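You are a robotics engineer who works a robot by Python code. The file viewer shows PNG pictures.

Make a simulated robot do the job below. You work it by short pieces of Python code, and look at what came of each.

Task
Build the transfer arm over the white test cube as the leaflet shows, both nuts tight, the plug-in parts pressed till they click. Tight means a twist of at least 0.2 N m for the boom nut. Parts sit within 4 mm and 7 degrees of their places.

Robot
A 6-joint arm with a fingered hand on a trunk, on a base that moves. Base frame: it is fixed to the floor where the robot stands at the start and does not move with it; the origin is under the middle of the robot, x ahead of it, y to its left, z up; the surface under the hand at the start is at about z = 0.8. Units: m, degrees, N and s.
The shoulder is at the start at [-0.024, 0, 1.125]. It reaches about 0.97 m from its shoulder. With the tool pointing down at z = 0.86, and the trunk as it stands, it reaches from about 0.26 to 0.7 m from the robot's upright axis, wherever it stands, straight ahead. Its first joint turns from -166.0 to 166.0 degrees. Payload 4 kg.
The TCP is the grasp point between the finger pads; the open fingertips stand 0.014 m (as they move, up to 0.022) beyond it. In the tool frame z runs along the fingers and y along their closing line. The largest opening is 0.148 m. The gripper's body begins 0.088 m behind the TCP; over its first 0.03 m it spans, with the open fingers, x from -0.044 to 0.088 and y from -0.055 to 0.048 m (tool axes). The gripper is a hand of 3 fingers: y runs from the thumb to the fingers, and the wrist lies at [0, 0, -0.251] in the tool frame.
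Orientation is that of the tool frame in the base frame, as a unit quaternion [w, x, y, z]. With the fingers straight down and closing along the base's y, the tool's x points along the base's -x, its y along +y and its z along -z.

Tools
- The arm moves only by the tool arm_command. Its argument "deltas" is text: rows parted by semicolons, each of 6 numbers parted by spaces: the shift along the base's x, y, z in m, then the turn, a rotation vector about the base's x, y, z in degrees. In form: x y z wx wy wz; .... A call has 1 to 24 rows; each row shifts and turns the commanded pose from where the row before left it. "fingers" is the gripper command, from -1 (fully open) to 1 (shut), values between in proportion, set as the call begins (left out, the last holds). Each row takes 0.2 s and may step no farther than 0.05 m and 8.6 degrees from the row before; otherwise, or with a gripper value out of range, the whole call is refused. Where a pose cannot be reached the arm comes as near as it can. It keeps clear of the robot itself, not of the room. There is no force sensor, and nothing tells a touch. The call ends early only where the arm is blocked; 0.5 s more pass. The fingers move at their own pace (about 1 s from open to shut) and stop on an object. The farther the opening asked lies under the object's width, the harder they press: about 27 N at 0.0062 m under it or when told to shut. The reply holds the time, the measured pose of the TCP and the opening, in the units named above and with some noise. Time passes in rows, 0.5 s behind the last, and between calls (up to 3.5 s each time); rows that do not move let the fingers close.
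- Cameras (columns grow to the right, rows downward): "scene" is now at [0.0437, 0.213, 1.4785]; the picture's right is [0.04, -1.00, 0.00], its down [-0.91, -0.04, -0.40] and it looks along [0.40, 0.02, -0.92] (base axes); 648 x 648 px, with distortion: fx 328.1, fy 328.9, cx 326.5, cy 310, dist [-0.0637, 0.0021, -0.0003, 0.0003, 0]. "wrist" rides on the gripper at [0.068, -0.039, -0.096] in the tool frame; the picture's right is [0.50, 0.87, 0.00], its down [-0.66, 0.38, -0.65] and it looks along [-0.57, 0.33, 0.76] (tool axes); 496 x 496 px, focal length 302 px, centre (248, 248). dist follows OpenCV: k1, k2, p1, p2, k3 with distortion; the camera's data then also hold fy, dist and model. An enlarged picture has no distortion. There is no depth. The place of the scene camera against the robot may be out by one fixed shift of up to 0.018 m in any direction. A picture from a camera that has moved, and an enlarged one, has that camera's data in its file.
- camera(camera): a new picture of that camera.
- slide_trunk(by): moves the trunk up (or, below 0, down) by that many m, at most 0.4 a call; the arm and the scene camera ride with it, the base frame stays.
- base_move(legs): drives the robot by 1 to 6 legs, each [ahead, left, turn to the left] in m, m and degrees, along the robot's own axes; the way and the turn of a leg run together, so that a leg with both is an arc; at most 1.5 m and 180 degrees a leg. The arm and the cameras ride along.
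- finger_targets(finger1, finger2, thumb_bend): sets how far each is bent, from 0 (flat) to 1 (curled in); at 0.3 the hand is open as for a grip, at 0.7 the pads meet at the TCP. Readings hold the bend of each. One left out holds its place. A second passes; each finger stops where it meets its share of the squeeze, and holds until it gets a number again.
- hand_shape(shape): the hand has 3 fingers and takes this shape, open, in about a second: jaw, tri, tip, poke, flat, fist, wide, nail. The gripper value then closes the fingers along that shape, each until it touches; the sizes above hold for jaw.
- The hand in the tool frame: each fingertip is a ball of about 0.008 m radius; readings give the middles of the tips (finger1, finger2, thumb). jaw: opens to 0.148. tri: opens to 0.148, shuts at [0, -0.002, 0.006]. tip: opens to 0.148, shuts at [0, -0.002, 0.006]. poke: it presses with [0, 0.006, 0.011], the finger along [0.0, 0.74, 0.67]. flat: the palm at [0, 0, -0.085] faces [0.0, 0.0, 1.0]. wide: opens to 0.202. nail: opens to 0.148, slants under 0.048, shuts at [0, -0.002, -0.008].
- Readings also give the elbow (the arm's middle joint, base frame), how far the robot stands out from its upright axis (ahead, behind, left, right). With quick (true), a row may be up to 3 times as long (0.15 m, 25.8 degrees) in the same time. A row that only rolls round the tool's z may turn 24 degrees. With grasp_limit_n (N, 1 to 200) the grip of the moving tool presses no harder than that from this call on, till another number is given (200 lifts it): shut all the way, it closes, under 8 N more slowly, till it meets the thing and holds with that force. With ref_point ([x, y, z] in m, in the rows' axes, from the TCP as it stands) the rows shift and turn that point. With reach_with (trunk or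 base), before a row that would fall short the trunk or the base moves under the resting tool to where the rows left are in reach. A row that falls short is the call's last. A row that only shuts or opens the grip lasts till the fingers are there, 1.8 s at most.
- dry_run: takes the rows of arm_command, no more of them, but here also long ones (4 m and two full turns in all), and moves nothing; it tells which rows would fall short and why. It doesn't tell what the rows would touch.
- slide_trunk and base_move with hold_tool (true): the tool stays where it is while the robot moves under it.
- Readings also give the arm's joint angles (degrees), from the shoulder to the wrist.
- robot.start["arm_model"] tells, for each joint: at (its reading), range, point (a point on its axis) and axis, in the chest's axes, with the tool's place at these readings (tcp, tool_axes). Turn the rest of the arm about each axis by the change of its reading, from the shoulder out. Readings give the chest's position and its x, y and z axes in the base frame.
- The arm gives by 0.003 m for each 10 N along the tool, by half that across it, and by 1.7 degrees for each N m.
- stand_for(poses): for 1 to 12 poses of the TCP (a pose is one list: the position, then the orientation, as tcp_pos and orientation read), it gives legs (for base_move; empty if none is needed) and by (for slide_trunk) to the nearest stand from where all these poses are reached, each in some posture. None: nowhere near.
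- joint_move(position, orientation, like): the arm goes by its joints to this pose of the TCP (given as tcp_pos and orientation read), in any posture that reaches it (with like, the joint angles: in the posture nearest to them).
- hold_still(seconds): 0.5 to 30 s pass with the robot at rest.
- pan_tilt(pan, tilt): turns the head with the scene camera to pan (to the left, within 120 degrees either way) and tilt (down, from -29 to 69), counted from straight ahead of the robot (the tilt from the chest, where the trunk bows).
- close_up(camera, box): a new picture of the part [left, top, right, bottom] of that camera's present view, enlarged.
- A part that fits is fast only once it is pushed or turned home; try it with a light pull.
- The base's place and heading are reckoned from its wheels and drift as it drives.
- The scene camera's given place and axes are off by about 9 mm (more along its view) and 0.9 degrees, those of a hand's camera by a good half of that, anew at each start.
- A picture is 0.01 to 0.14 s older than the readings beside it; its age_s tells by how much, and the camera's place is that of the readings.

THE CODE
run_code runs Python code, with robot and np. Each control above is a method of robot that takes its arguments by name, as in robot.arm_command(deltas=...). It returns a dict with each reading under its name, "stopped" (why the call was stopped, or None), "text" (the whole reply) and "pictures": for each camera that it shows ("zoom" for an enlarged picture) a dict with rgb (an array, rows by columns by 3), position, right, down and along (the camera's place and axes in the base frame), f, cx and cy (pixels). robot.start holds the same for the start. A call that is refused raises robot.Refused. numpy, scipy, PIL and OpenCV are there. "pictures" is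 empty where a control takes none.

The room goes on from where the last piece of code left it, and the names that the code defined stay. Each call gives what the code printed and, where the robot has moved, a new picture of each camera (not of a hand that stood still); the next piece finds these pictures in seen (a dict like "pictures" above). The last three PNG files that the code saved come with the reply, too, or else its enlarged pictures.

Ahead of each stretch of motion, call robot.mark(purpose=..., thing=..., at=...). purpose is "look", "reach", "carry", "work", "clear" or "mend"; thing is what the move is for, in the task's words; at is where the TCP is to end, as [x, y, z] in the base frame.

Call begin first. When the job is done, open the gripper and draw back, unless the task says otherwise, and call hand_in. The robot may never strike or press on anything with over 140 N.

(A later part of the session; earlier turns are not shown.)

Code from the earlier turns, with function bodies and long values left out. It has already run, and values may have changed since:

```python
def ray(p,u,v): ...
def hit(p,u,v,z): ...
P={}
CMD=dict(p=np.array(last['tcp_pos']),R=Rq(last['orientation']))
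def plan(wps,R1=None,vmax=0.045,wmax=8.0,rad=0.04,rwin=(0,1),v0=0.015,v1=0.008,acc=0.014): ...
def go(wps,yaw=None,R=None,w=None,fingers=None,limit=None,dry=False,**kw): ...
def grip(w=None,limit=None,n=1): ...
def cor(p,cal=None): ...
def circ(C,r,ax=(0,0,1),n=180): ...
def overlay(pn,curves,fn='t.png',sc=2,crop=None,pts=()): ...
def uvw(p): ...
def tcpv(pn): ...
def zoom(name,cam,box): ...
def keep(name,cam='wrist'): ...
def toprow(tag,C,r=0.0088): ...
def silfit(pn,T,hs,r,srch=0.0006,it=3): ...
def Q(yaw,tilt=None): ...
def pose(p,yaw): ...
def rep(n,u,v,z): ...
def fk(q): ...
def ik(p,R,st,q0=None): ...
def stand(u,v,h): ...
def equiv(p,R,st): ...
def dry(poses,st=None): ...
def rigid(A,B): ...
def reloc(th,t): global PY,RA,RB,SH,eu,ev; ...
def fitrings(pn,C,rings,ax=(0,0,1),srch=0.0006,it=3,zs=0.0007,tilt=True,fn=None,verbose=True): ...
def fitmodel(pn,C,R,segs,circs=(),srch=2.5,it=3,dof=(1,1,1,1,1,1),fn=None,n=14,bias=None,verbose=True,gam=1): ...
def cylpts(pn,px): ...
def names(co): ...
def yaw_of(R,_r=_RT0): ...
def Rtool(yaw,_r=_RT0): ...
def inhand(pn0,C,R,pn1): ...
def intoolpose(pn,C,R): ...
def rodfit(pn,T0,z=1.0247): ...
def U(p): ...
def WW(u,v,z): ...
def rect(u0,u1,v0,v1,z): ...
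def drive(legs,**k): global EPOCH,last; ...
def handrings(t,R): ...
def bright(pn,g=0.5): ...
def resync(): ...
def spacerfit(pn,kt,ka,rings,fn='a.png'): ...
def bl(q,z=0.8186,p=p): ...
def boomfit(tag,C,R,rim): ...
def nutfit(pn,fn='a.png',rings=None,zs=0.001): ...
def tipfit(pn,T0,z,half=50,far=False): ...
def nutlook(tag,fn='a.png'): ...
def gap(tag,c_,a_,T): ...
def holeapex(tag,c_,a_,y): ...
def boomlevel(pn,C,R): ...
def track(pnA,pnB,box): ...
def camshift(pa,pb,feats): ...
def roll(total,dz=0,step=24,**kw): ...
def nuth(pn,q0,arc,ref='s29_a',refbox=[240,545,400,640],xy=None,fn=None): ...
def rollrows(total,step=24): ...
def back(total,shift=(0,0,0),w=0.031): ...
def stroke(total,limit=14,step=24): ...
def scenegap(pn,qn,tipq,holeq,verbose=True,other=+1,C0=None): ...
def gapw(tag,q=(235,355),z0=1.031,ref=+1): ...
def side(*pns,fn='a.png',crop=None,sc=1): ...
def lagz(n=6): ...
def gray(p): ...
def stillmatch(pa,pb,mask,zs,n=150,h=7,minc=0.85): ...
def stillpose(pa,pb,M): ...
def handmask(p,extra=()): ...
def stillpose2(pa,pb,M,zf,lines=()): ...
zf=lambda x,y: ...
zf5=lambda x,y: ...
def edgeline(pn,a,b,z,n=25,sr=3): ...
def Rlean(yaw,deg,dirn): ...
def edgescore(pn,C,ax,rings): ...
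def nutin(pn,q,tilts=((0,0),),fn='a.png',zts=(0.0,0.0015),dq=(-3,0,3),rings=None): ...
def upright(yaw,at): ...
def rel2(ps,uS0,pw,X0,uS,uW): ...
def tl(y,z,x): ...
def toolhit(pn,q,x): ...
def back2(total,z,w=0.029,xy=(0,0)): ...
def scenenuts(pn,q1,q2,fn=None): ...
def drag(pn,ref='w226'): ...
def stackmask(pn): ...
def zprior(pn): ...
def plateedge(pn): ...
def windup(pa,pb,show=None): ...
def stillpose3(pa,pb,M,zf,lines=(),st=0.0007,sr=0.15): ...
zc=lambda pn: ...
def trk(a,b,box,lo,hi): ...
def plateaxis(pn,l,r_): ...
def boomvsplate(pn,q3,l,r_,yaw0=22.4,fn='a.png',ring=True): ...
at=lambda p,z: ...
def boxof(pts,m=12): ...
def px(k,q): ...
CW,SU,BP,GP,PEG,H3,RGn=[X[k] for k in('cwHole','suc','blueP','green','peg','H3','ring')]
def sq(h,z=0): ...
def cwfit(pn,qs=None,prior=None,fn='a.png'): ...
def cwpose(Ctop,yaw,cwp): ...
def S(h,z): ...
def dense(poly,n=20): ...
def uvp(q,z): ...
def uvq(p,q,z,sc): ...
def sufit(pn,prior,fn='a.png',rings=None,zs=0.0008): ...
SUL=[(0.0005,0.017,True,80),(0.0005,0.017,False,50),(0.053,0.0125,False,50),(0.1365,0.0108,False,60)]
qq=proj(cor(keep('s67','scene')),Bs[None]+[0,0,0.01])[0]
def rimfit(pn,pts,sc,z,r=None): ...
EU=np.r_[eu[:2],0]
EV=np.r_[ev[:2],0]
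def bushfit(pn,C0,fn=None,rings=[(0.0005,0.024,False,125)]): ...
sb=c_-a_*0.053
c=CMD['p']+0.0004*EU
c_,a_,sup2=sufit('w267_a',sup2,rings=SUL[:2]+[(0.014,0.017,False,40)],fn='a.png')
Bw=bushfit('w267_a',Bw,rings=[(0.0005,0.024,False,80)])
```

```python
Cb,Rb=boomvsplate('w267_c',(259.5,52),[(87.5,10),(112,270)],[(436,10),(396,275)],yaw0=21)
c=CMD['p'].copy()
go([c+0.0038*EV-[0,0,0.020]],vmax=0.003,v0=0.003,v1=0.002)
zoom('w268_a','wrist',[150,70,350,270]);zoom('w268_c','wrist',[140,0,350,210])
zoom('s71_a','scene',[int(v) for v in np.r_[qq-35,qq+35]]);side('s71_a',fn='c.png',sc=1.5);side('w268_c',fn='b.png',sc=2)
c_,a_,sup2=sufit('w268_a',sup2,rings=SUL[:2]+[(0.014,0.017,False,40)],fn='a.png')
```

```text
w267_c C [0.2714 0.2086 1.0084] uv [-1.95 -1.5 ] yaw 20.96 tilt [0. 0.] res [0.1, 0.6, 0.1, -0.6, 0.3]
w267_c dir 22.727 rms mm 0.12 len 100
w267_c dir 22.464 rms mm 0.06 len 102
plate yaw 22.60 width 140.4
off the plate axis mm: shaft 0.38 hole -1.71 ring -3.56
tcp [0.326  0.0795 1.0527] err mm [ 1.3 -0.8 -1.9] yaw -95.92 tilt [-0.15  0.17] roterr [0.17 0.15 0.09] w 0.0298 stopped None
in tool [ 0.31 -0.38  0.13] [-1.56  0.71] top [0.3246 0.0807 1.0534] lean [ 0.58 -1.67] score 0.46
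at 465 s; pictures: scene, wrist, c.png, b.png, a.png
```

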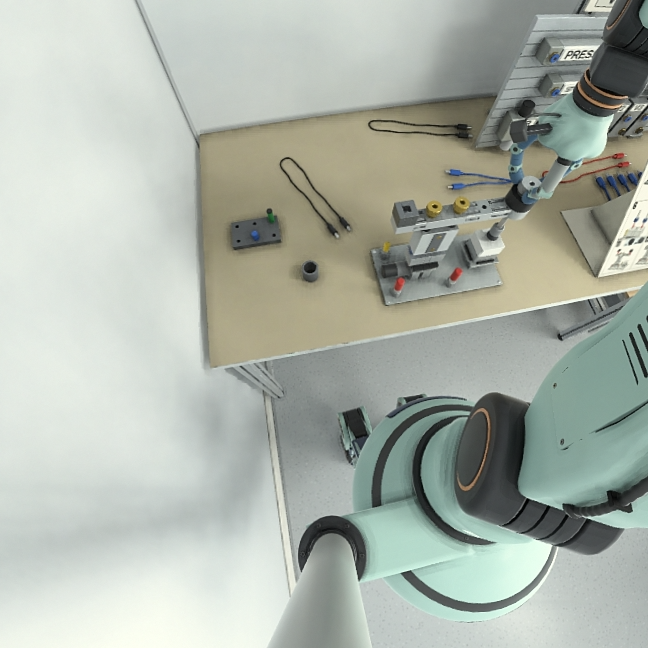

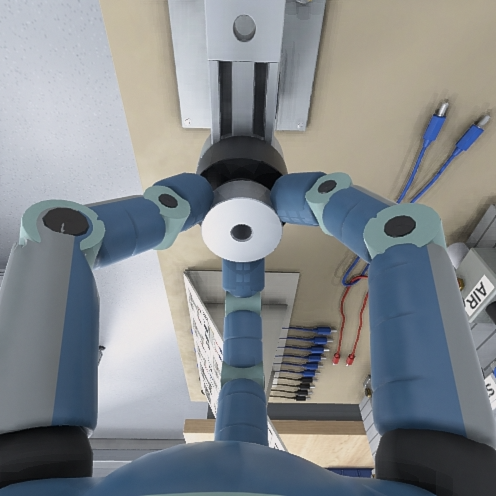

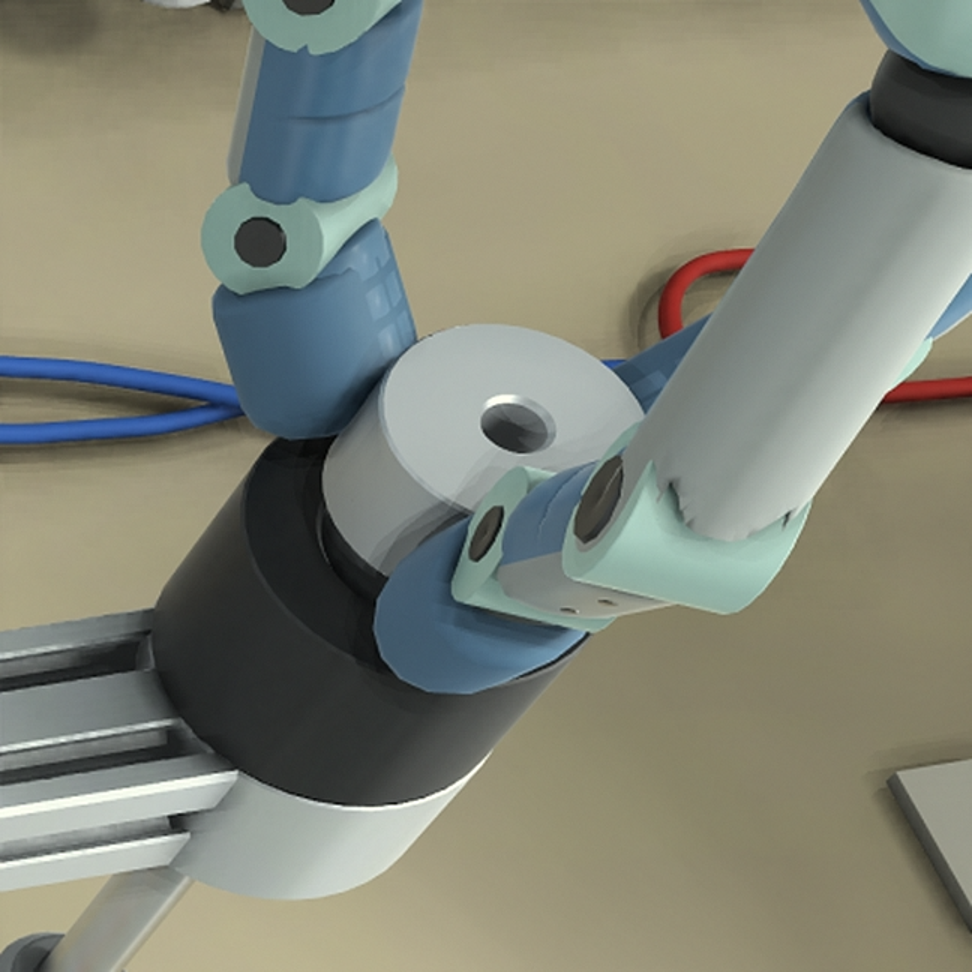

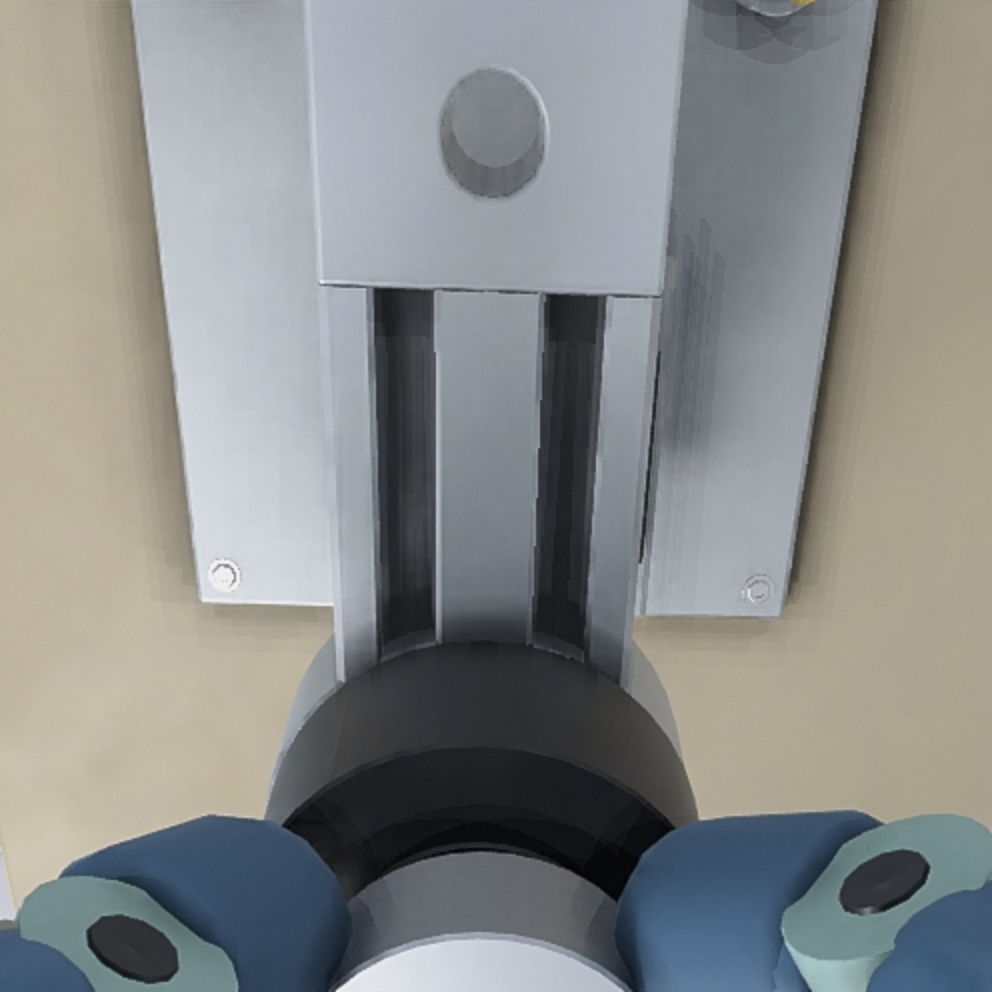

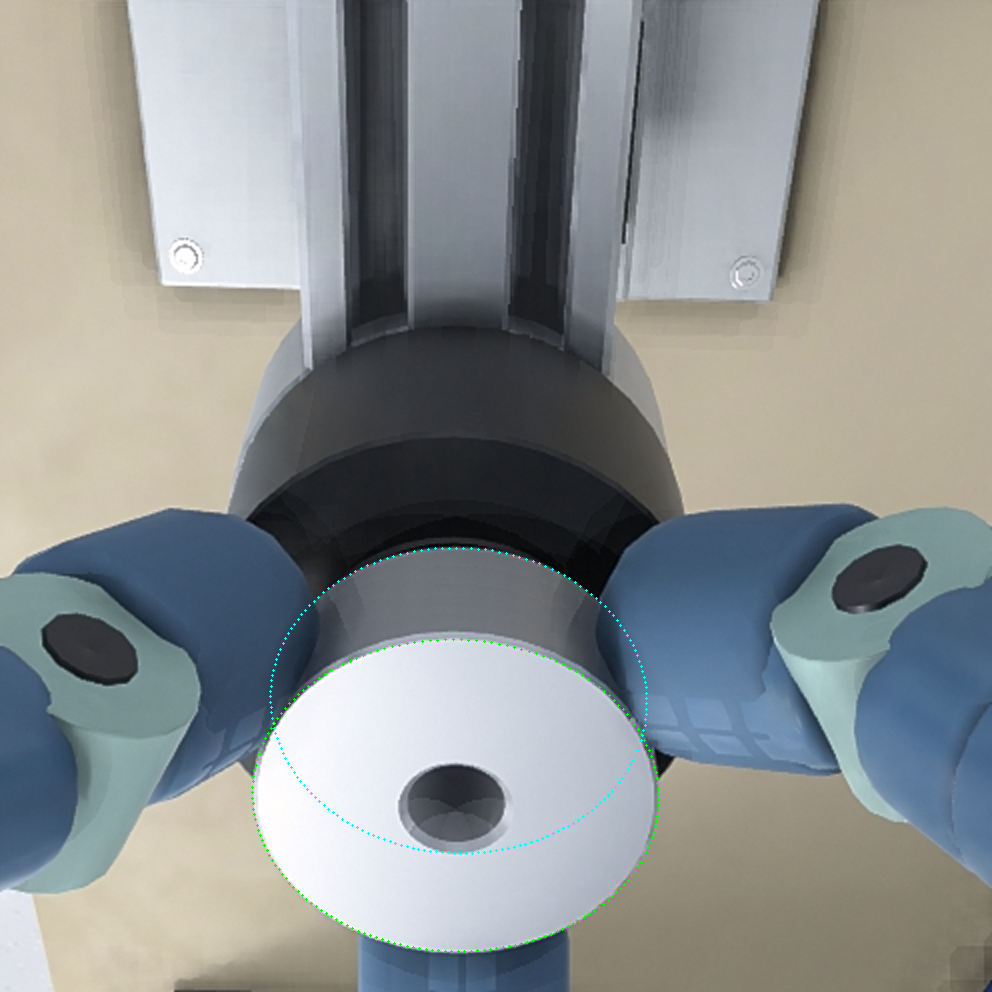

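```python
Cb,Rb=boomvsplate('w268_c',(247,66),[(67.5,10),(98,280)],[(437,10),(393,285)],yaw0=22.4)
# finger 1's outline from the head camera, laid into its own radial plane
pS=cor(P['s66_a']);T=tcpv('w263_a');Rt=P['w263_a']['Rt'];er=Rt.apply([np.cos(np.radians(30)),np.sin(np.radians(30)),0]);nn=np.cross(er,[0,0,1])
for q_ in [(483,305),(470,350),(468,392),(450,409),(425,413),(400,400),(360,370),(318,338)]:
    d=ray(pS,q_[0]/2,q_[1]/2);Xq=pS['position']+d*((T-pS['position'])@nn)/(d@nn);print(q_,np.round([(Xq-T)@er*1e3,(T-Xq)[2]*1e3],1))
zoom('s71_b','scene',[455,195,535,275]);side('s71_b',fn='b.png',sc=1.5)
```

```text
w268_c C [0.2714 0.2083 1.0076] uv [-1.69 -1.62] yaw 22.21 tilt [0. 0.] res [0.0, 0.6, 0.2, -0.3, 0.2]
w268_c dir 22.540 rms mm 0.09 len 99
w268_c dir 22.404 rms mm 0.05 len 101
plate yaw 22.47 width 140.3
off the plate axis mm: shaft 0.65 hole 0.31 ring 0.01
(483, 305) [15.4 -3.7]
(470, 350) [18.6  7.9]
(468, 392) [20.  18.5]
(450, 409) [23.5 24.1]
(425, 413) [27.9 26.9]
(400, 400) [31.7 25.2]
(360, 370) [37.4 20.2]
(318, 338) [43.4 14.9]
at 465 s; pictures: a.png, b.png
```

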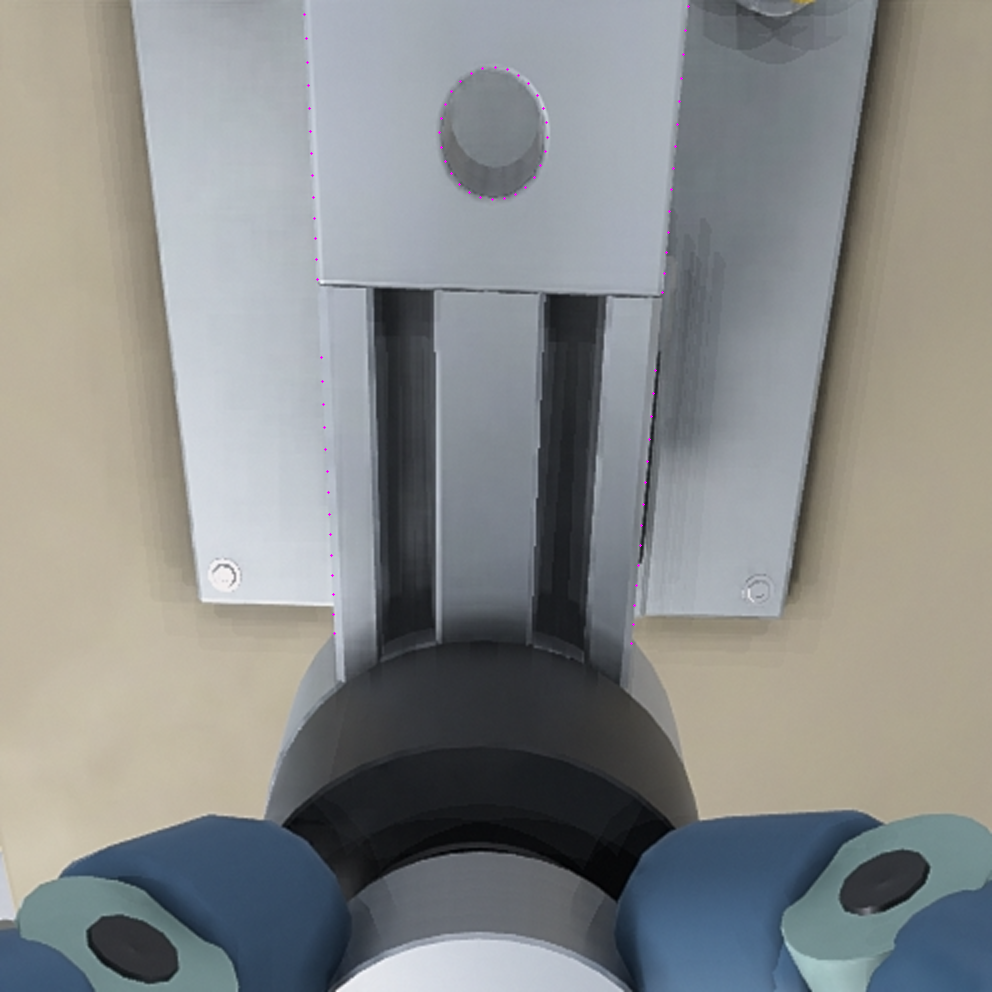

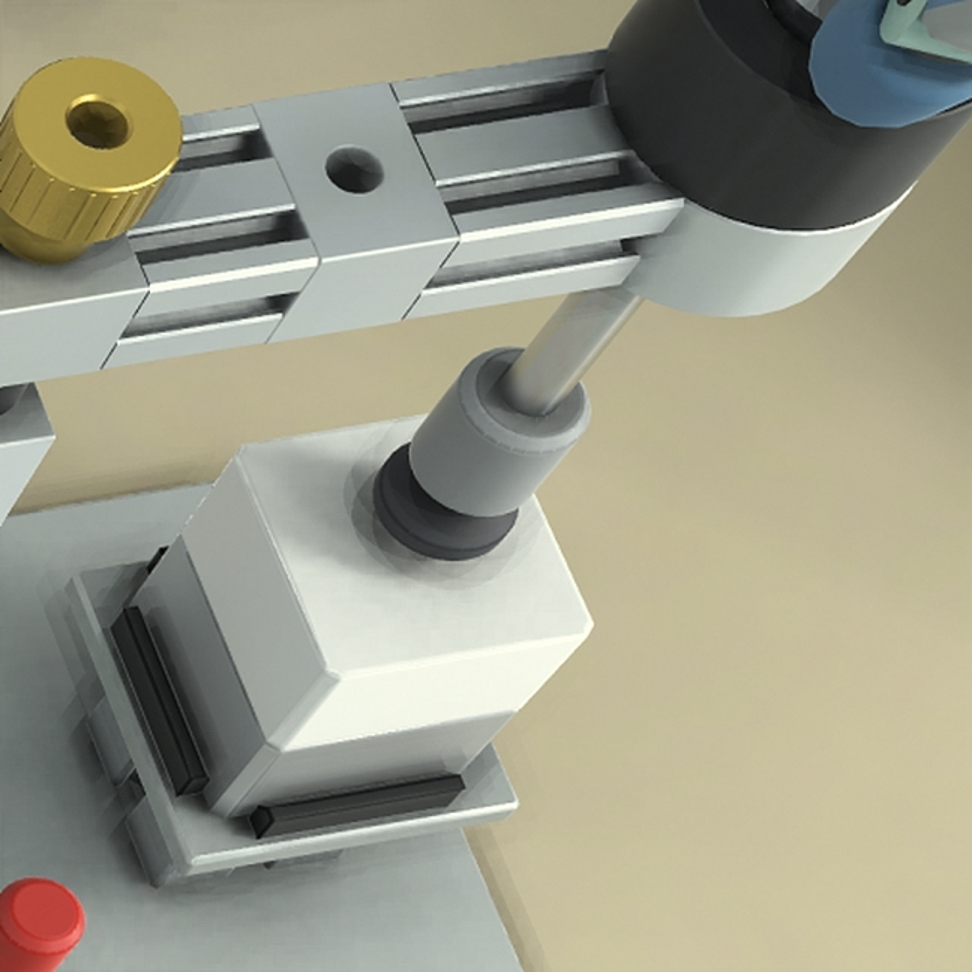

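```python
c=CMD['p'].copy()
go([c-[0,0,0.003]],vmax=0.0015,v0=0.0015,v1=0.001)
zoom('s72_a','scene',[int(v) for v in np.r_[qq-35,qq+35]])
robot.mark(purpose='clear',thing='suction cup',at=at(c,1.09).tolist())
grip(0.048)
zoom('w269_a','wrist',[150,70,350,270]);zoom('w269_c','wrist',[140,0,350,210])
zoom('s73_a','scene',[int(v) for v in np.r_[qq-35,qq+35]]);side('s72_a','s73_a',fn='c.png',sc=1.2)
zoom('s73_b','scene',[455,195,535,275]);side('s73_b',fn='b.png',sc=1.5)
c_,a_,sup3=sufit('w269_a',(sup2[0]+[0,0,0.0037],np.array([0,0,-1.])),rings=SUL[:2]+[(0.014,0.017,False,40)],fn='a.png')
```

```text
tcp [0.3266 0.0793 1.0482] err mm [ 1.9 -1.  -3.4] yaw -95.92 tilt [-0.15  0.17] roterr [0.17 0.15 0.09] w 0.0298 stopped None
tcp [0.3266 0.0793 1.0482] err mm [ 1.9 -1.  -3.4] yaw -95.91 tilt [0.01 0.16] roterr [ 0.16 -0.01  0.09] w 0.048 stopped None
tips [[0.0287, 0.0164, 0.0068], [-0.028, 0.0165, 0.0056], [-0.0006, -0.0321, 0.0057]] bend [0.57, 0.57, 0.57]
in tool [ 0.27 -0.2   4.06] [0.75 1.73] top [0.325  0.0802 1.0465] lean [1.65 0.48] score 0.41
at 467 s; pictures: scene, wrist, c.png, b.png, a.png
```

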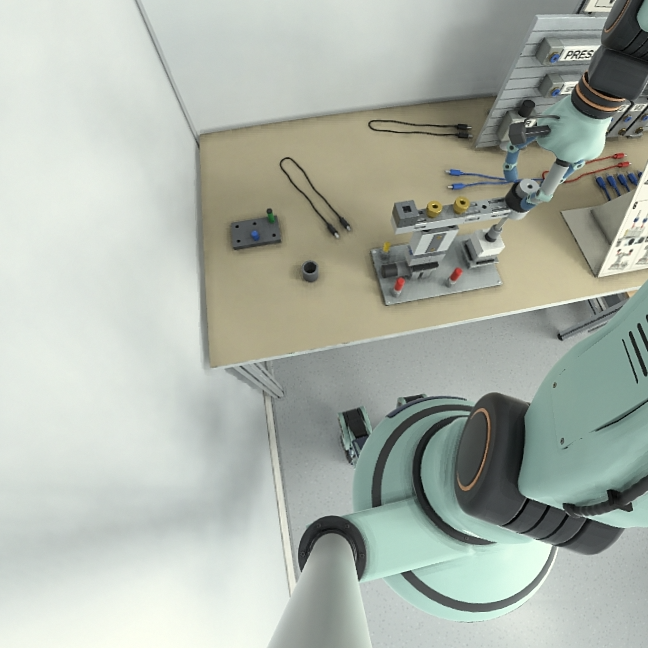

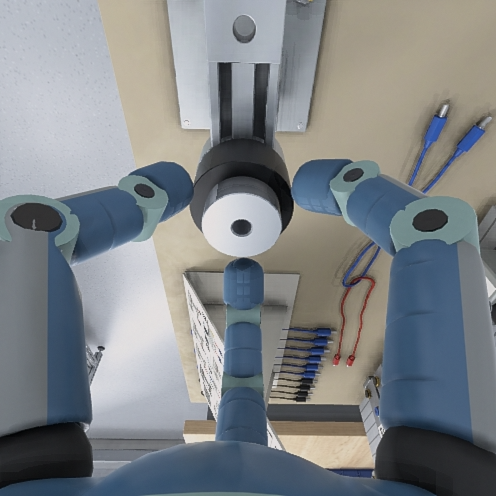

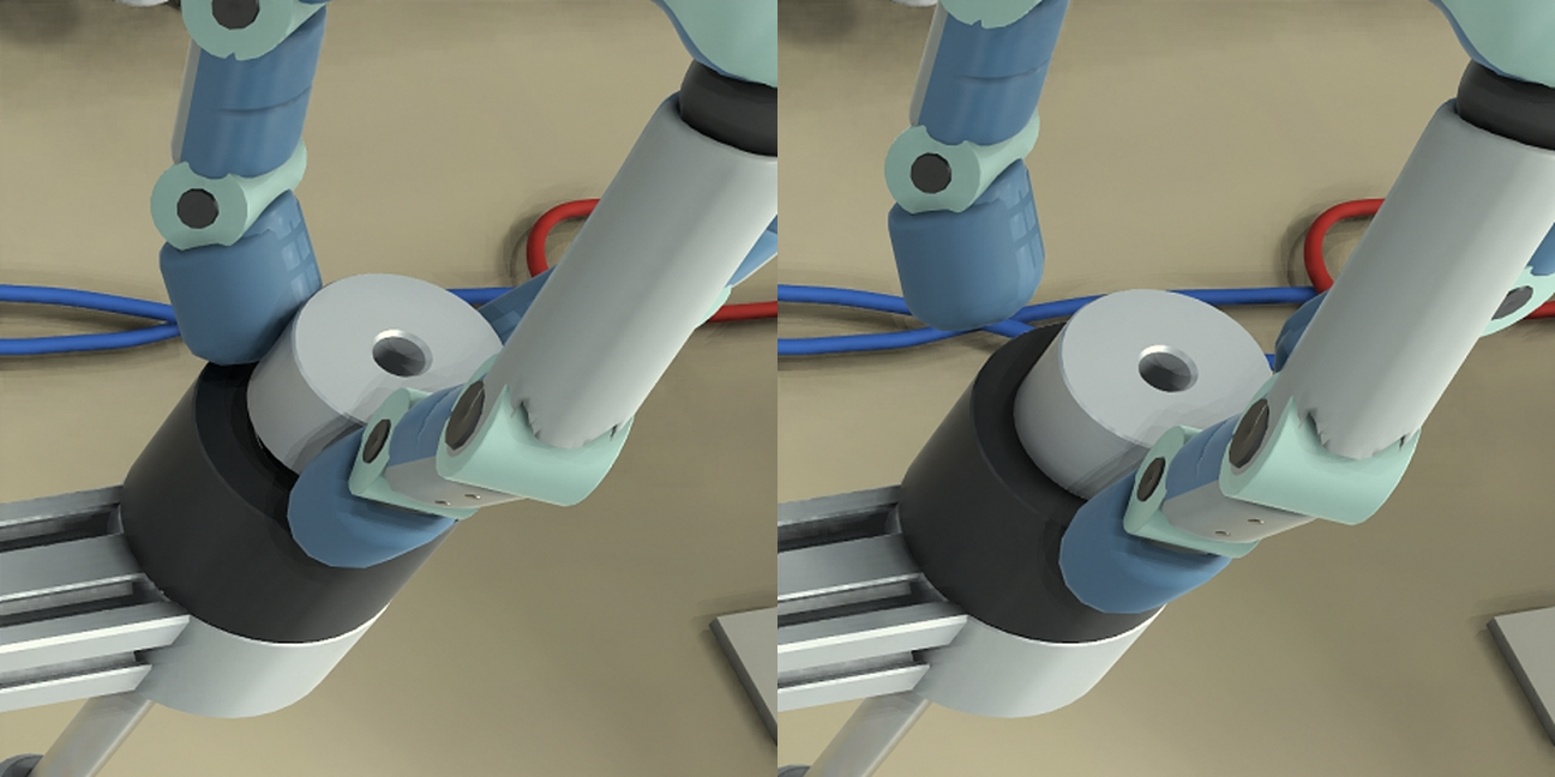

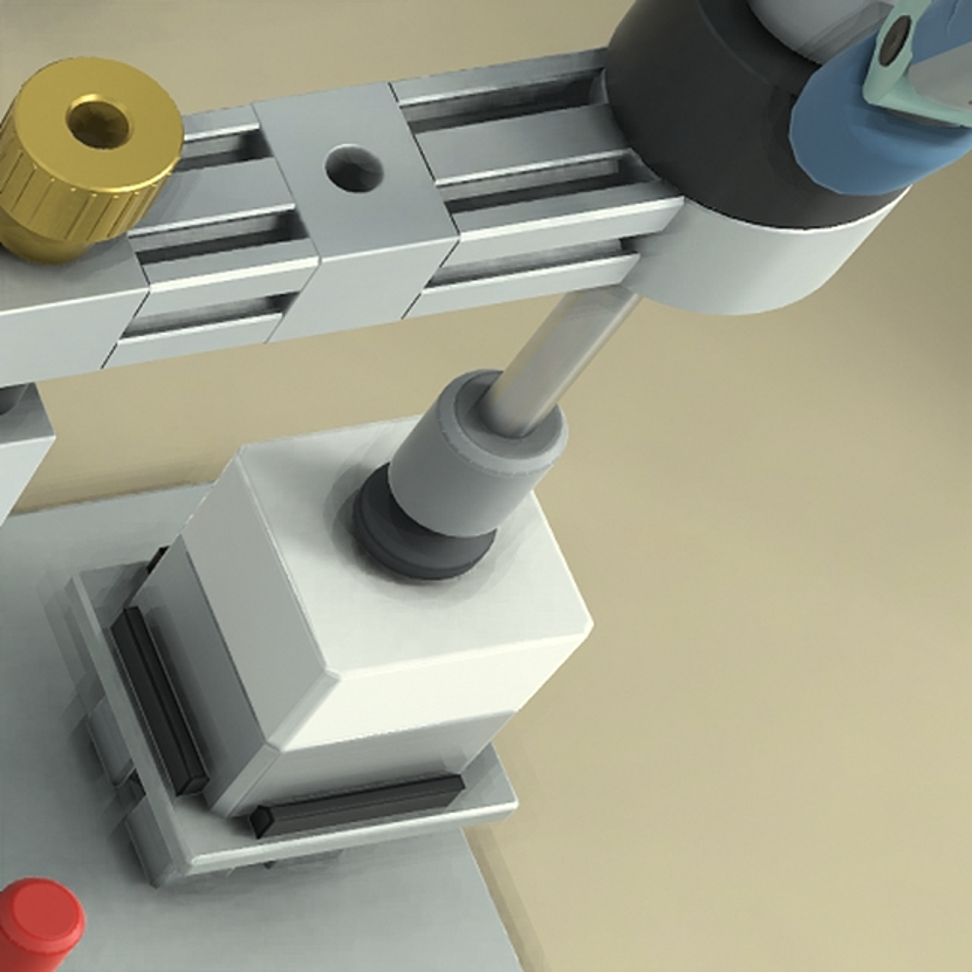

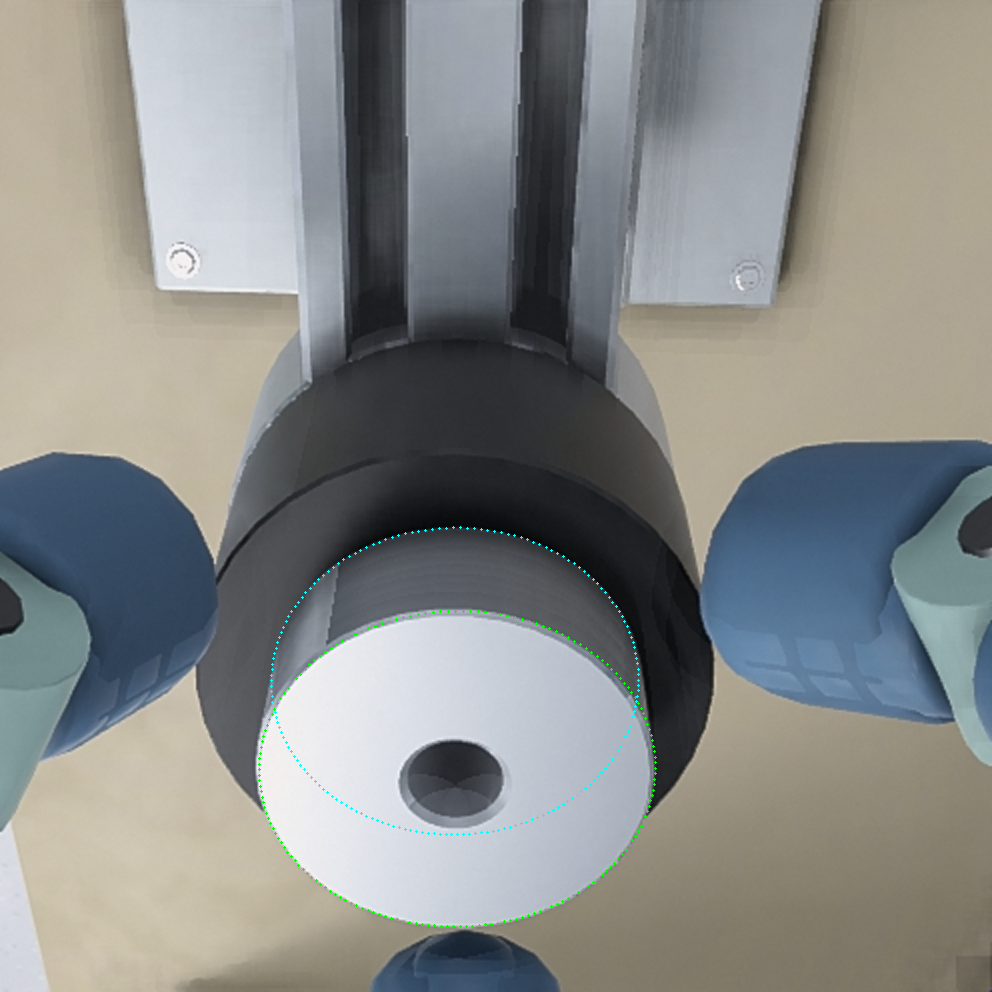

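```python
HS=c_.copy();print('hole',HS,'offset',tcpv('w269_a')-CMD['p'])
pS=cor(P['s63_pl']);BPs=hit(pS,611/2,713/2,0.8312);GPs=hit(pS,877/2,297/2,0.8492);print(BPs,BP,GPs,GP)
c=CMD['p'].copy();tg=at((BP+BPs)/2,0.862)
robot.mark(purpose='reach',thing='blue plug',at=at(tg,0.834).tolist())
wps=[at(c,1.095),at(c+(tg-c)*0.62,1.085),at(tg,0.93),tg]
kw=dict(yaw=-112,rad=[0.025,0.08,0.05],v0=0.008,acc=0.012,rwin=(0.1,0.85))
go(wps,dry=True,**kw)
rows,_,_=plan(wps,Rtool(-112),rad=kw['rad'],v0=0.008,acc=0.012,rwin=(0.1,0.85))
Q=c+np.cumsum(np.array(rows)[:,:3],0);print(np.round([uvw(x) for x in Q],3))
```

```text
hole [0.325  0.0802 1.0465] offset [ 0.0004 -0.0004 -0.0011]
[0.2781 0.5834 0.8312] [0.2792 0.5819 0.8312] [0.3333 0.5608 0.8492] [0.3343 0.5593 0.8492]
18 every row is in reach
[[ 0.137 -0.005  1.06 ]
 [ 0.136 -0.005  1.079]
 [ 0.113  0.003  1.094]
 [ 0.072  0.017  1.093]
 [ 0.03   0.031  1.091]
 [-0.012  0.046  1.09 ]
 [-0.054  0.06   1.089]
 [-0.096  0.074  1.087]
 [-0.138  0.088  1.079]
 [-0.177  0.102  1.063]
 [-0.212  0.114  1.039]
 [-0.245  0.125  1.012]
 [-0.278  0.136  0.984]
 [-0.31   0.147  0.956]
 [-0.334  0.155  0.92 ]
 [-0.34   0.157  0.89 ]
 [-0.341  0.157  0.87 ]
 [-0.341  0.157  0.862]]
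at 467 s; pictures: scene, wrist
```

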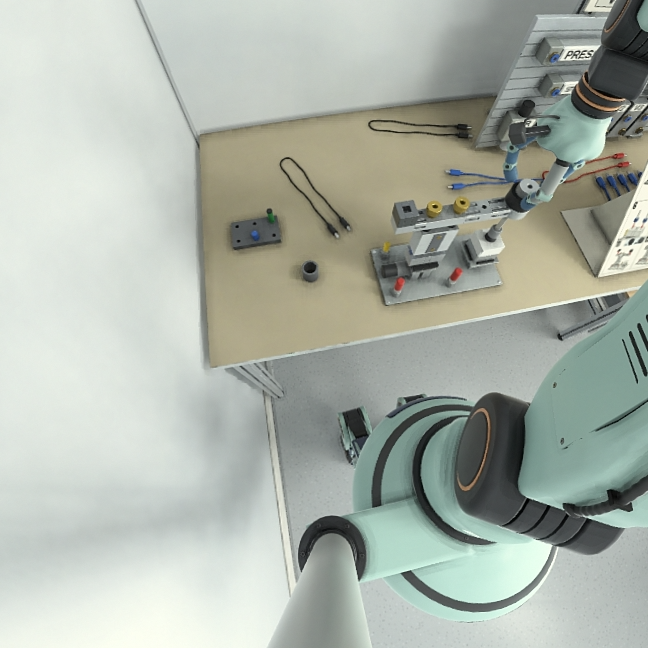

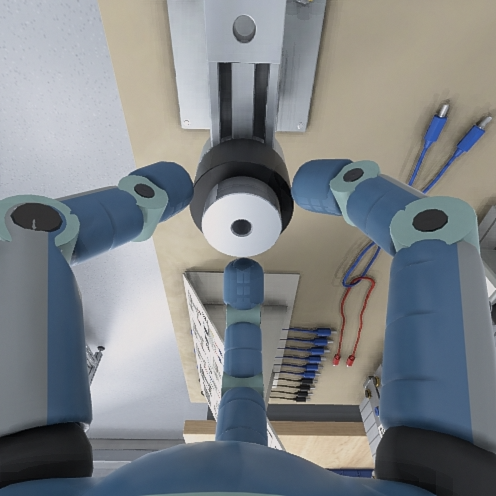

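```python
wps=[at(c,1.105),at(c+(tg-c)*0.62,1.085),at(tg,0.93),tg]
go(wps,**kw)
zoom('w270_a','wrist',[195,130,295,230]);side('w270_a',fn='a.png',sc=2)
zoom('s74_a','scene',[210,170,310,270]);side('s74_a',fn='b.png',sc=1.5)
```

```text
tcp [0.2793 0.5823 0.8604] err mm [ 0.7 -0.4 -1.6] yaw -112.02 tilt [0.25 0.03] roterr [ 0.03 -0.25 -0.02] w 0.048 stopped None
at 471 s; pictures: scene, wrist, a.png, b.png
```

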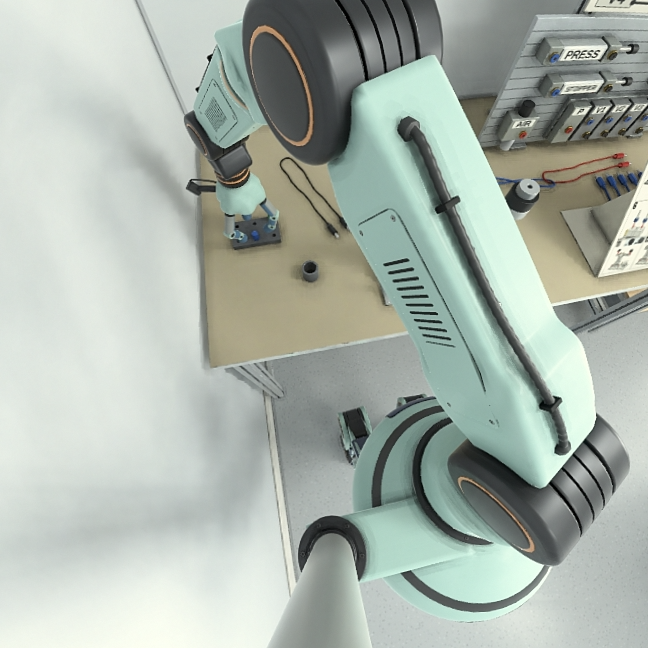

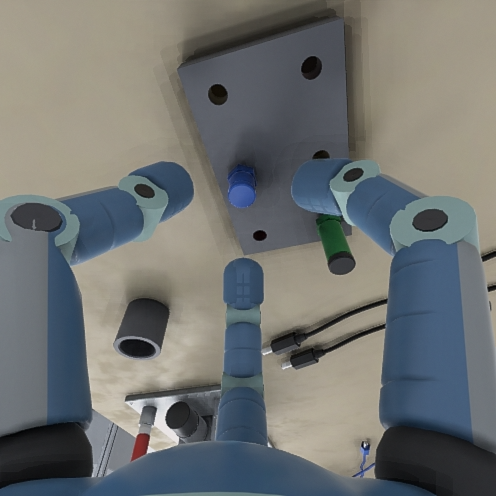

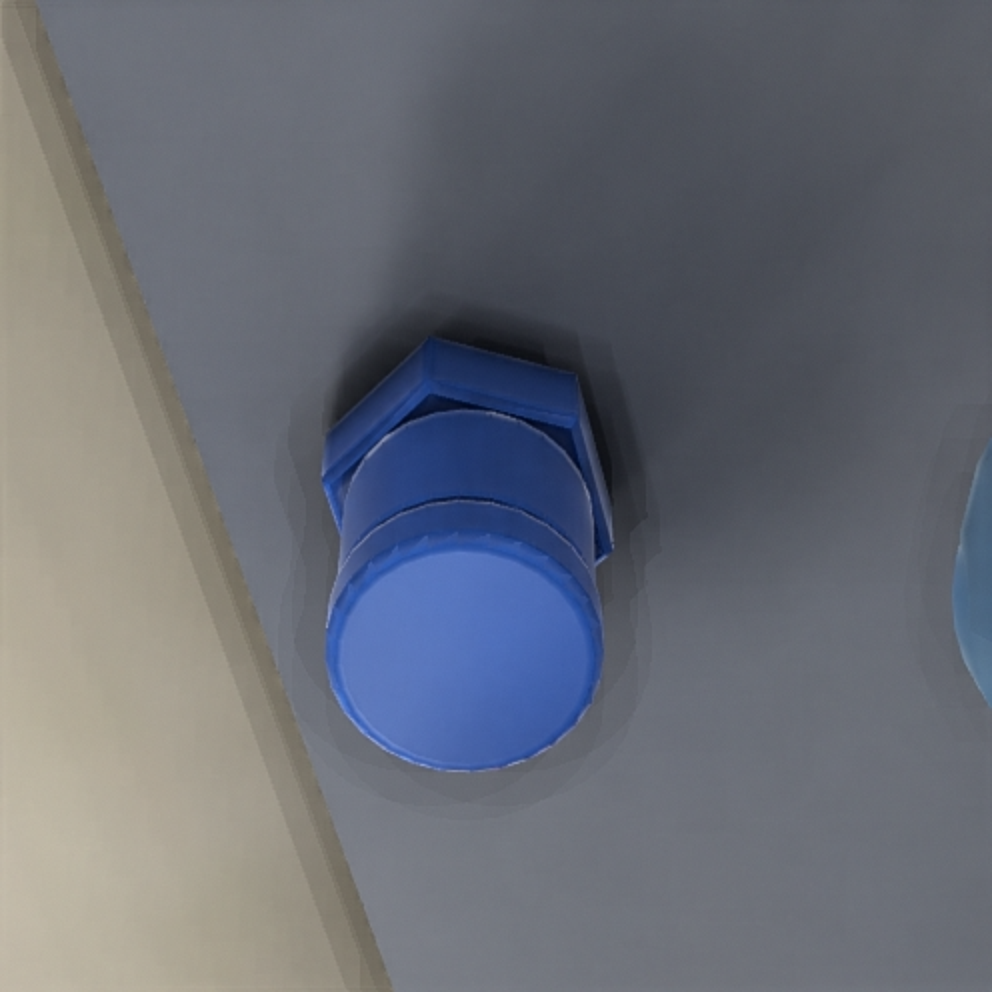

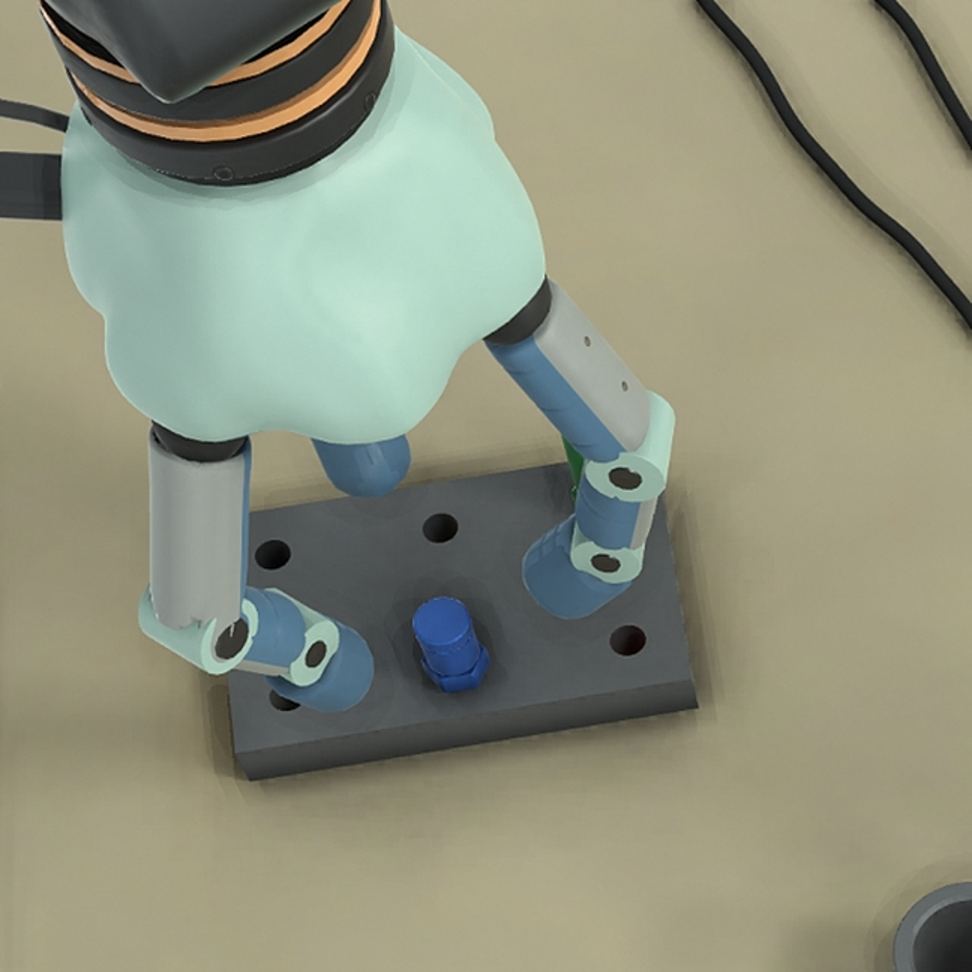

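```python
pn='w270_a';p=cor(P[pn]);pS=cor(P['s63_pl'])
def tri2(p1,q1,p2,q2):
    d1=ray(p1,*q1);d2=ray(p2,*q2);t=np.linalg.lstsq(np.c_[d1,-d2],p2['position']-p1['position'],rcond=None)[0];return p1['position']+d1*t[0],p2['position']+d2*t[1]
print(tri2(p,(465/2,659/2),pS,(611/2,712/2)))
for z in (0.830,0.8312,0.8325):
    Cc=hit(p,465/2,659/2,z);print(z,Cc,'dia',np.linalg.norm(hit(p,326/2,650/2,z-0.001)-hit(p,604/2,650/2,z-0.001)),'hex corner radii',[round(np.linalg.norm((hit(p,q_[0]/2,q_[1]/2,0.811)-Cc)[:2])*1e3,2) for q_ in [(431,336),(577,373),(326,434)]])
Cc=hit(p,465/2,659/2,0.8312)
overlay(pn,[circ(Cc-[0,0,h],r) for h,r in [(0,0.0062),(0.0008,0.007),(0.005,0.007),(0.0155,0.0068),(0.020,0.0085)]],'a.png')
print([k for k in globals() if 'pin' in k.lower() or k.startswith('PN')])
```

```text
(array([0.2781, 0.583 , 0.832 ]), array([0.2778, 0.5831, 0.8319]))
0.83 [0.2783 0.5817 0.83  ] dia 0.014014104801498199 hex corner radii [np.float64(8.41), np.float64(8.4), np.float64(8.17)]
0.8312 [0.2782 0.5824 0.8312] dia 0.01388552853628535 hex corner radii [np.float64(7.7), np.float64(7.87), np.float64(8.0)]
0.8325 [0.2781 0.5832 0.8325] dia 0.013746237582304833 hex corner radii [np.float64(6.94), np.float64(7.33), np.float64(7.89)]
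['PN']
at 471 s; pictures: a.png
```

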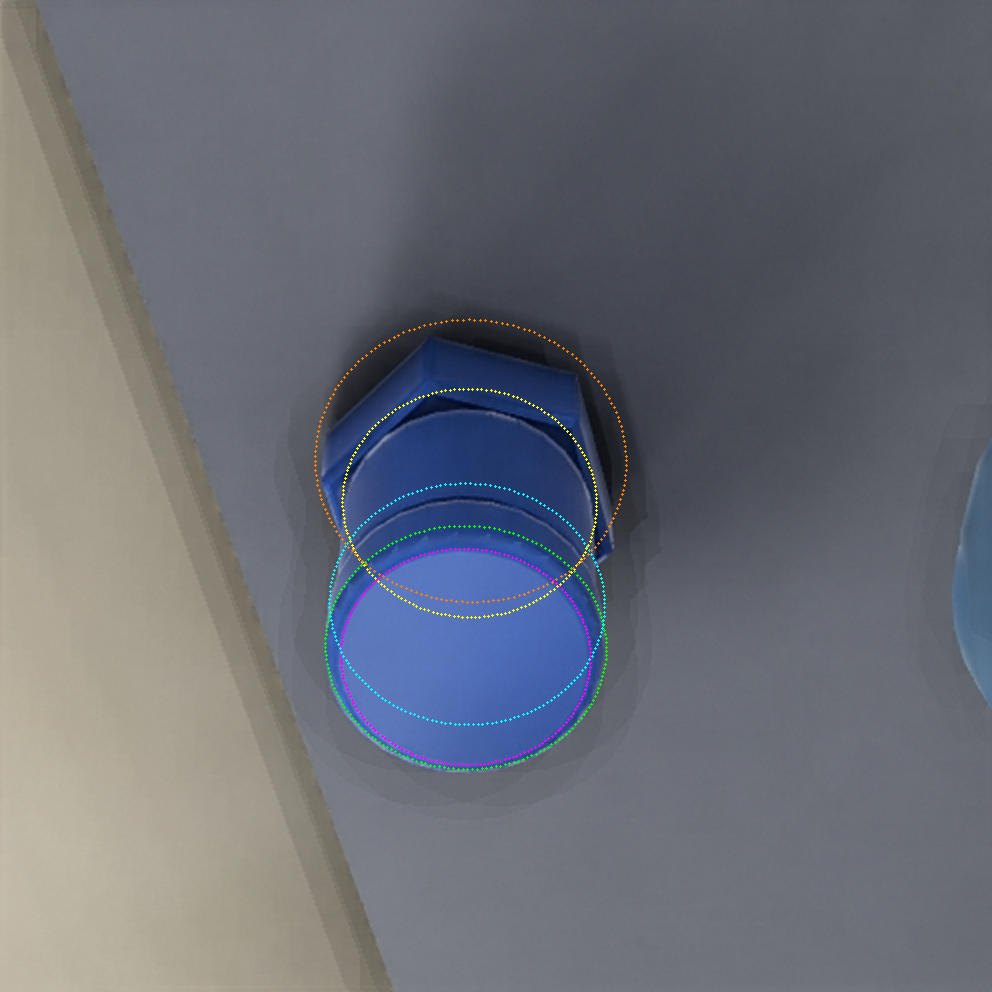

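```python
BPR=[(0.0006,0.00695,True,85),(0.0,0.0062,False,70),(0.0143,0.0066,False,55)]
Cp,ax=fitrings(pn,hit(p,465/2,659/2,0.8306),BPR,tilt=False,zs=0.0002,fn='b.png')
off=tcpv(pn)-CMD['p'];print(off)
tg=Cp+[0,0,0.002]-off
go([tg+[0,0,0.01],tg],vmax=0.01,v0=0.008,v1=0.003,acc=0.003,rad=0.005,w=0.026)
grip(limit=20)
zoom('w271_a','wrist',[195,170,295,270])
c_,a_,bpp=sufit('w271_a',(np.array([0,0,0.002]),np.array([0,0,-1.])),rings=BPR,zs=0.0005)
```

```text
C [0.2781 0.5816 0.8299] tilt [-0.  0.] mad px 0.46 bottom [0.2781 0.5816 0.8156]
[ 0.0001 -0.     -0.0004]
tcp [0.2788 0.5816 0.8295] err mm [ 0.7  0.  -2.8] yaw -112.02 tilt [0.19 0.13] roterr [ 0.13 -0.19 -0.02] w 0.0251 stopped None
tcp [0.2785 0.5815 0.8296] err mm [ 0.4 -0.1 -2.7] yaw -112.02 tilt [0.19 0.13] roterr [ 0.13 -0.19 -0.02] w 0.0081 stopped None
tips [[0.0099, 0.0064, 0.0063], [-0.0089, 0.0045, 0.0047], [0.0002, -0.0114, 0.0062]] bend [0.68, 0.69, 0.68]
in tool [ 2.55 -0.53 -1.92] [8.28 1.47] top [0.2785 0.5842 0.8334] lean [4.34 7.07] score 0.94
at 474 s; pictures: scene, wrist, b.png, a.png
```

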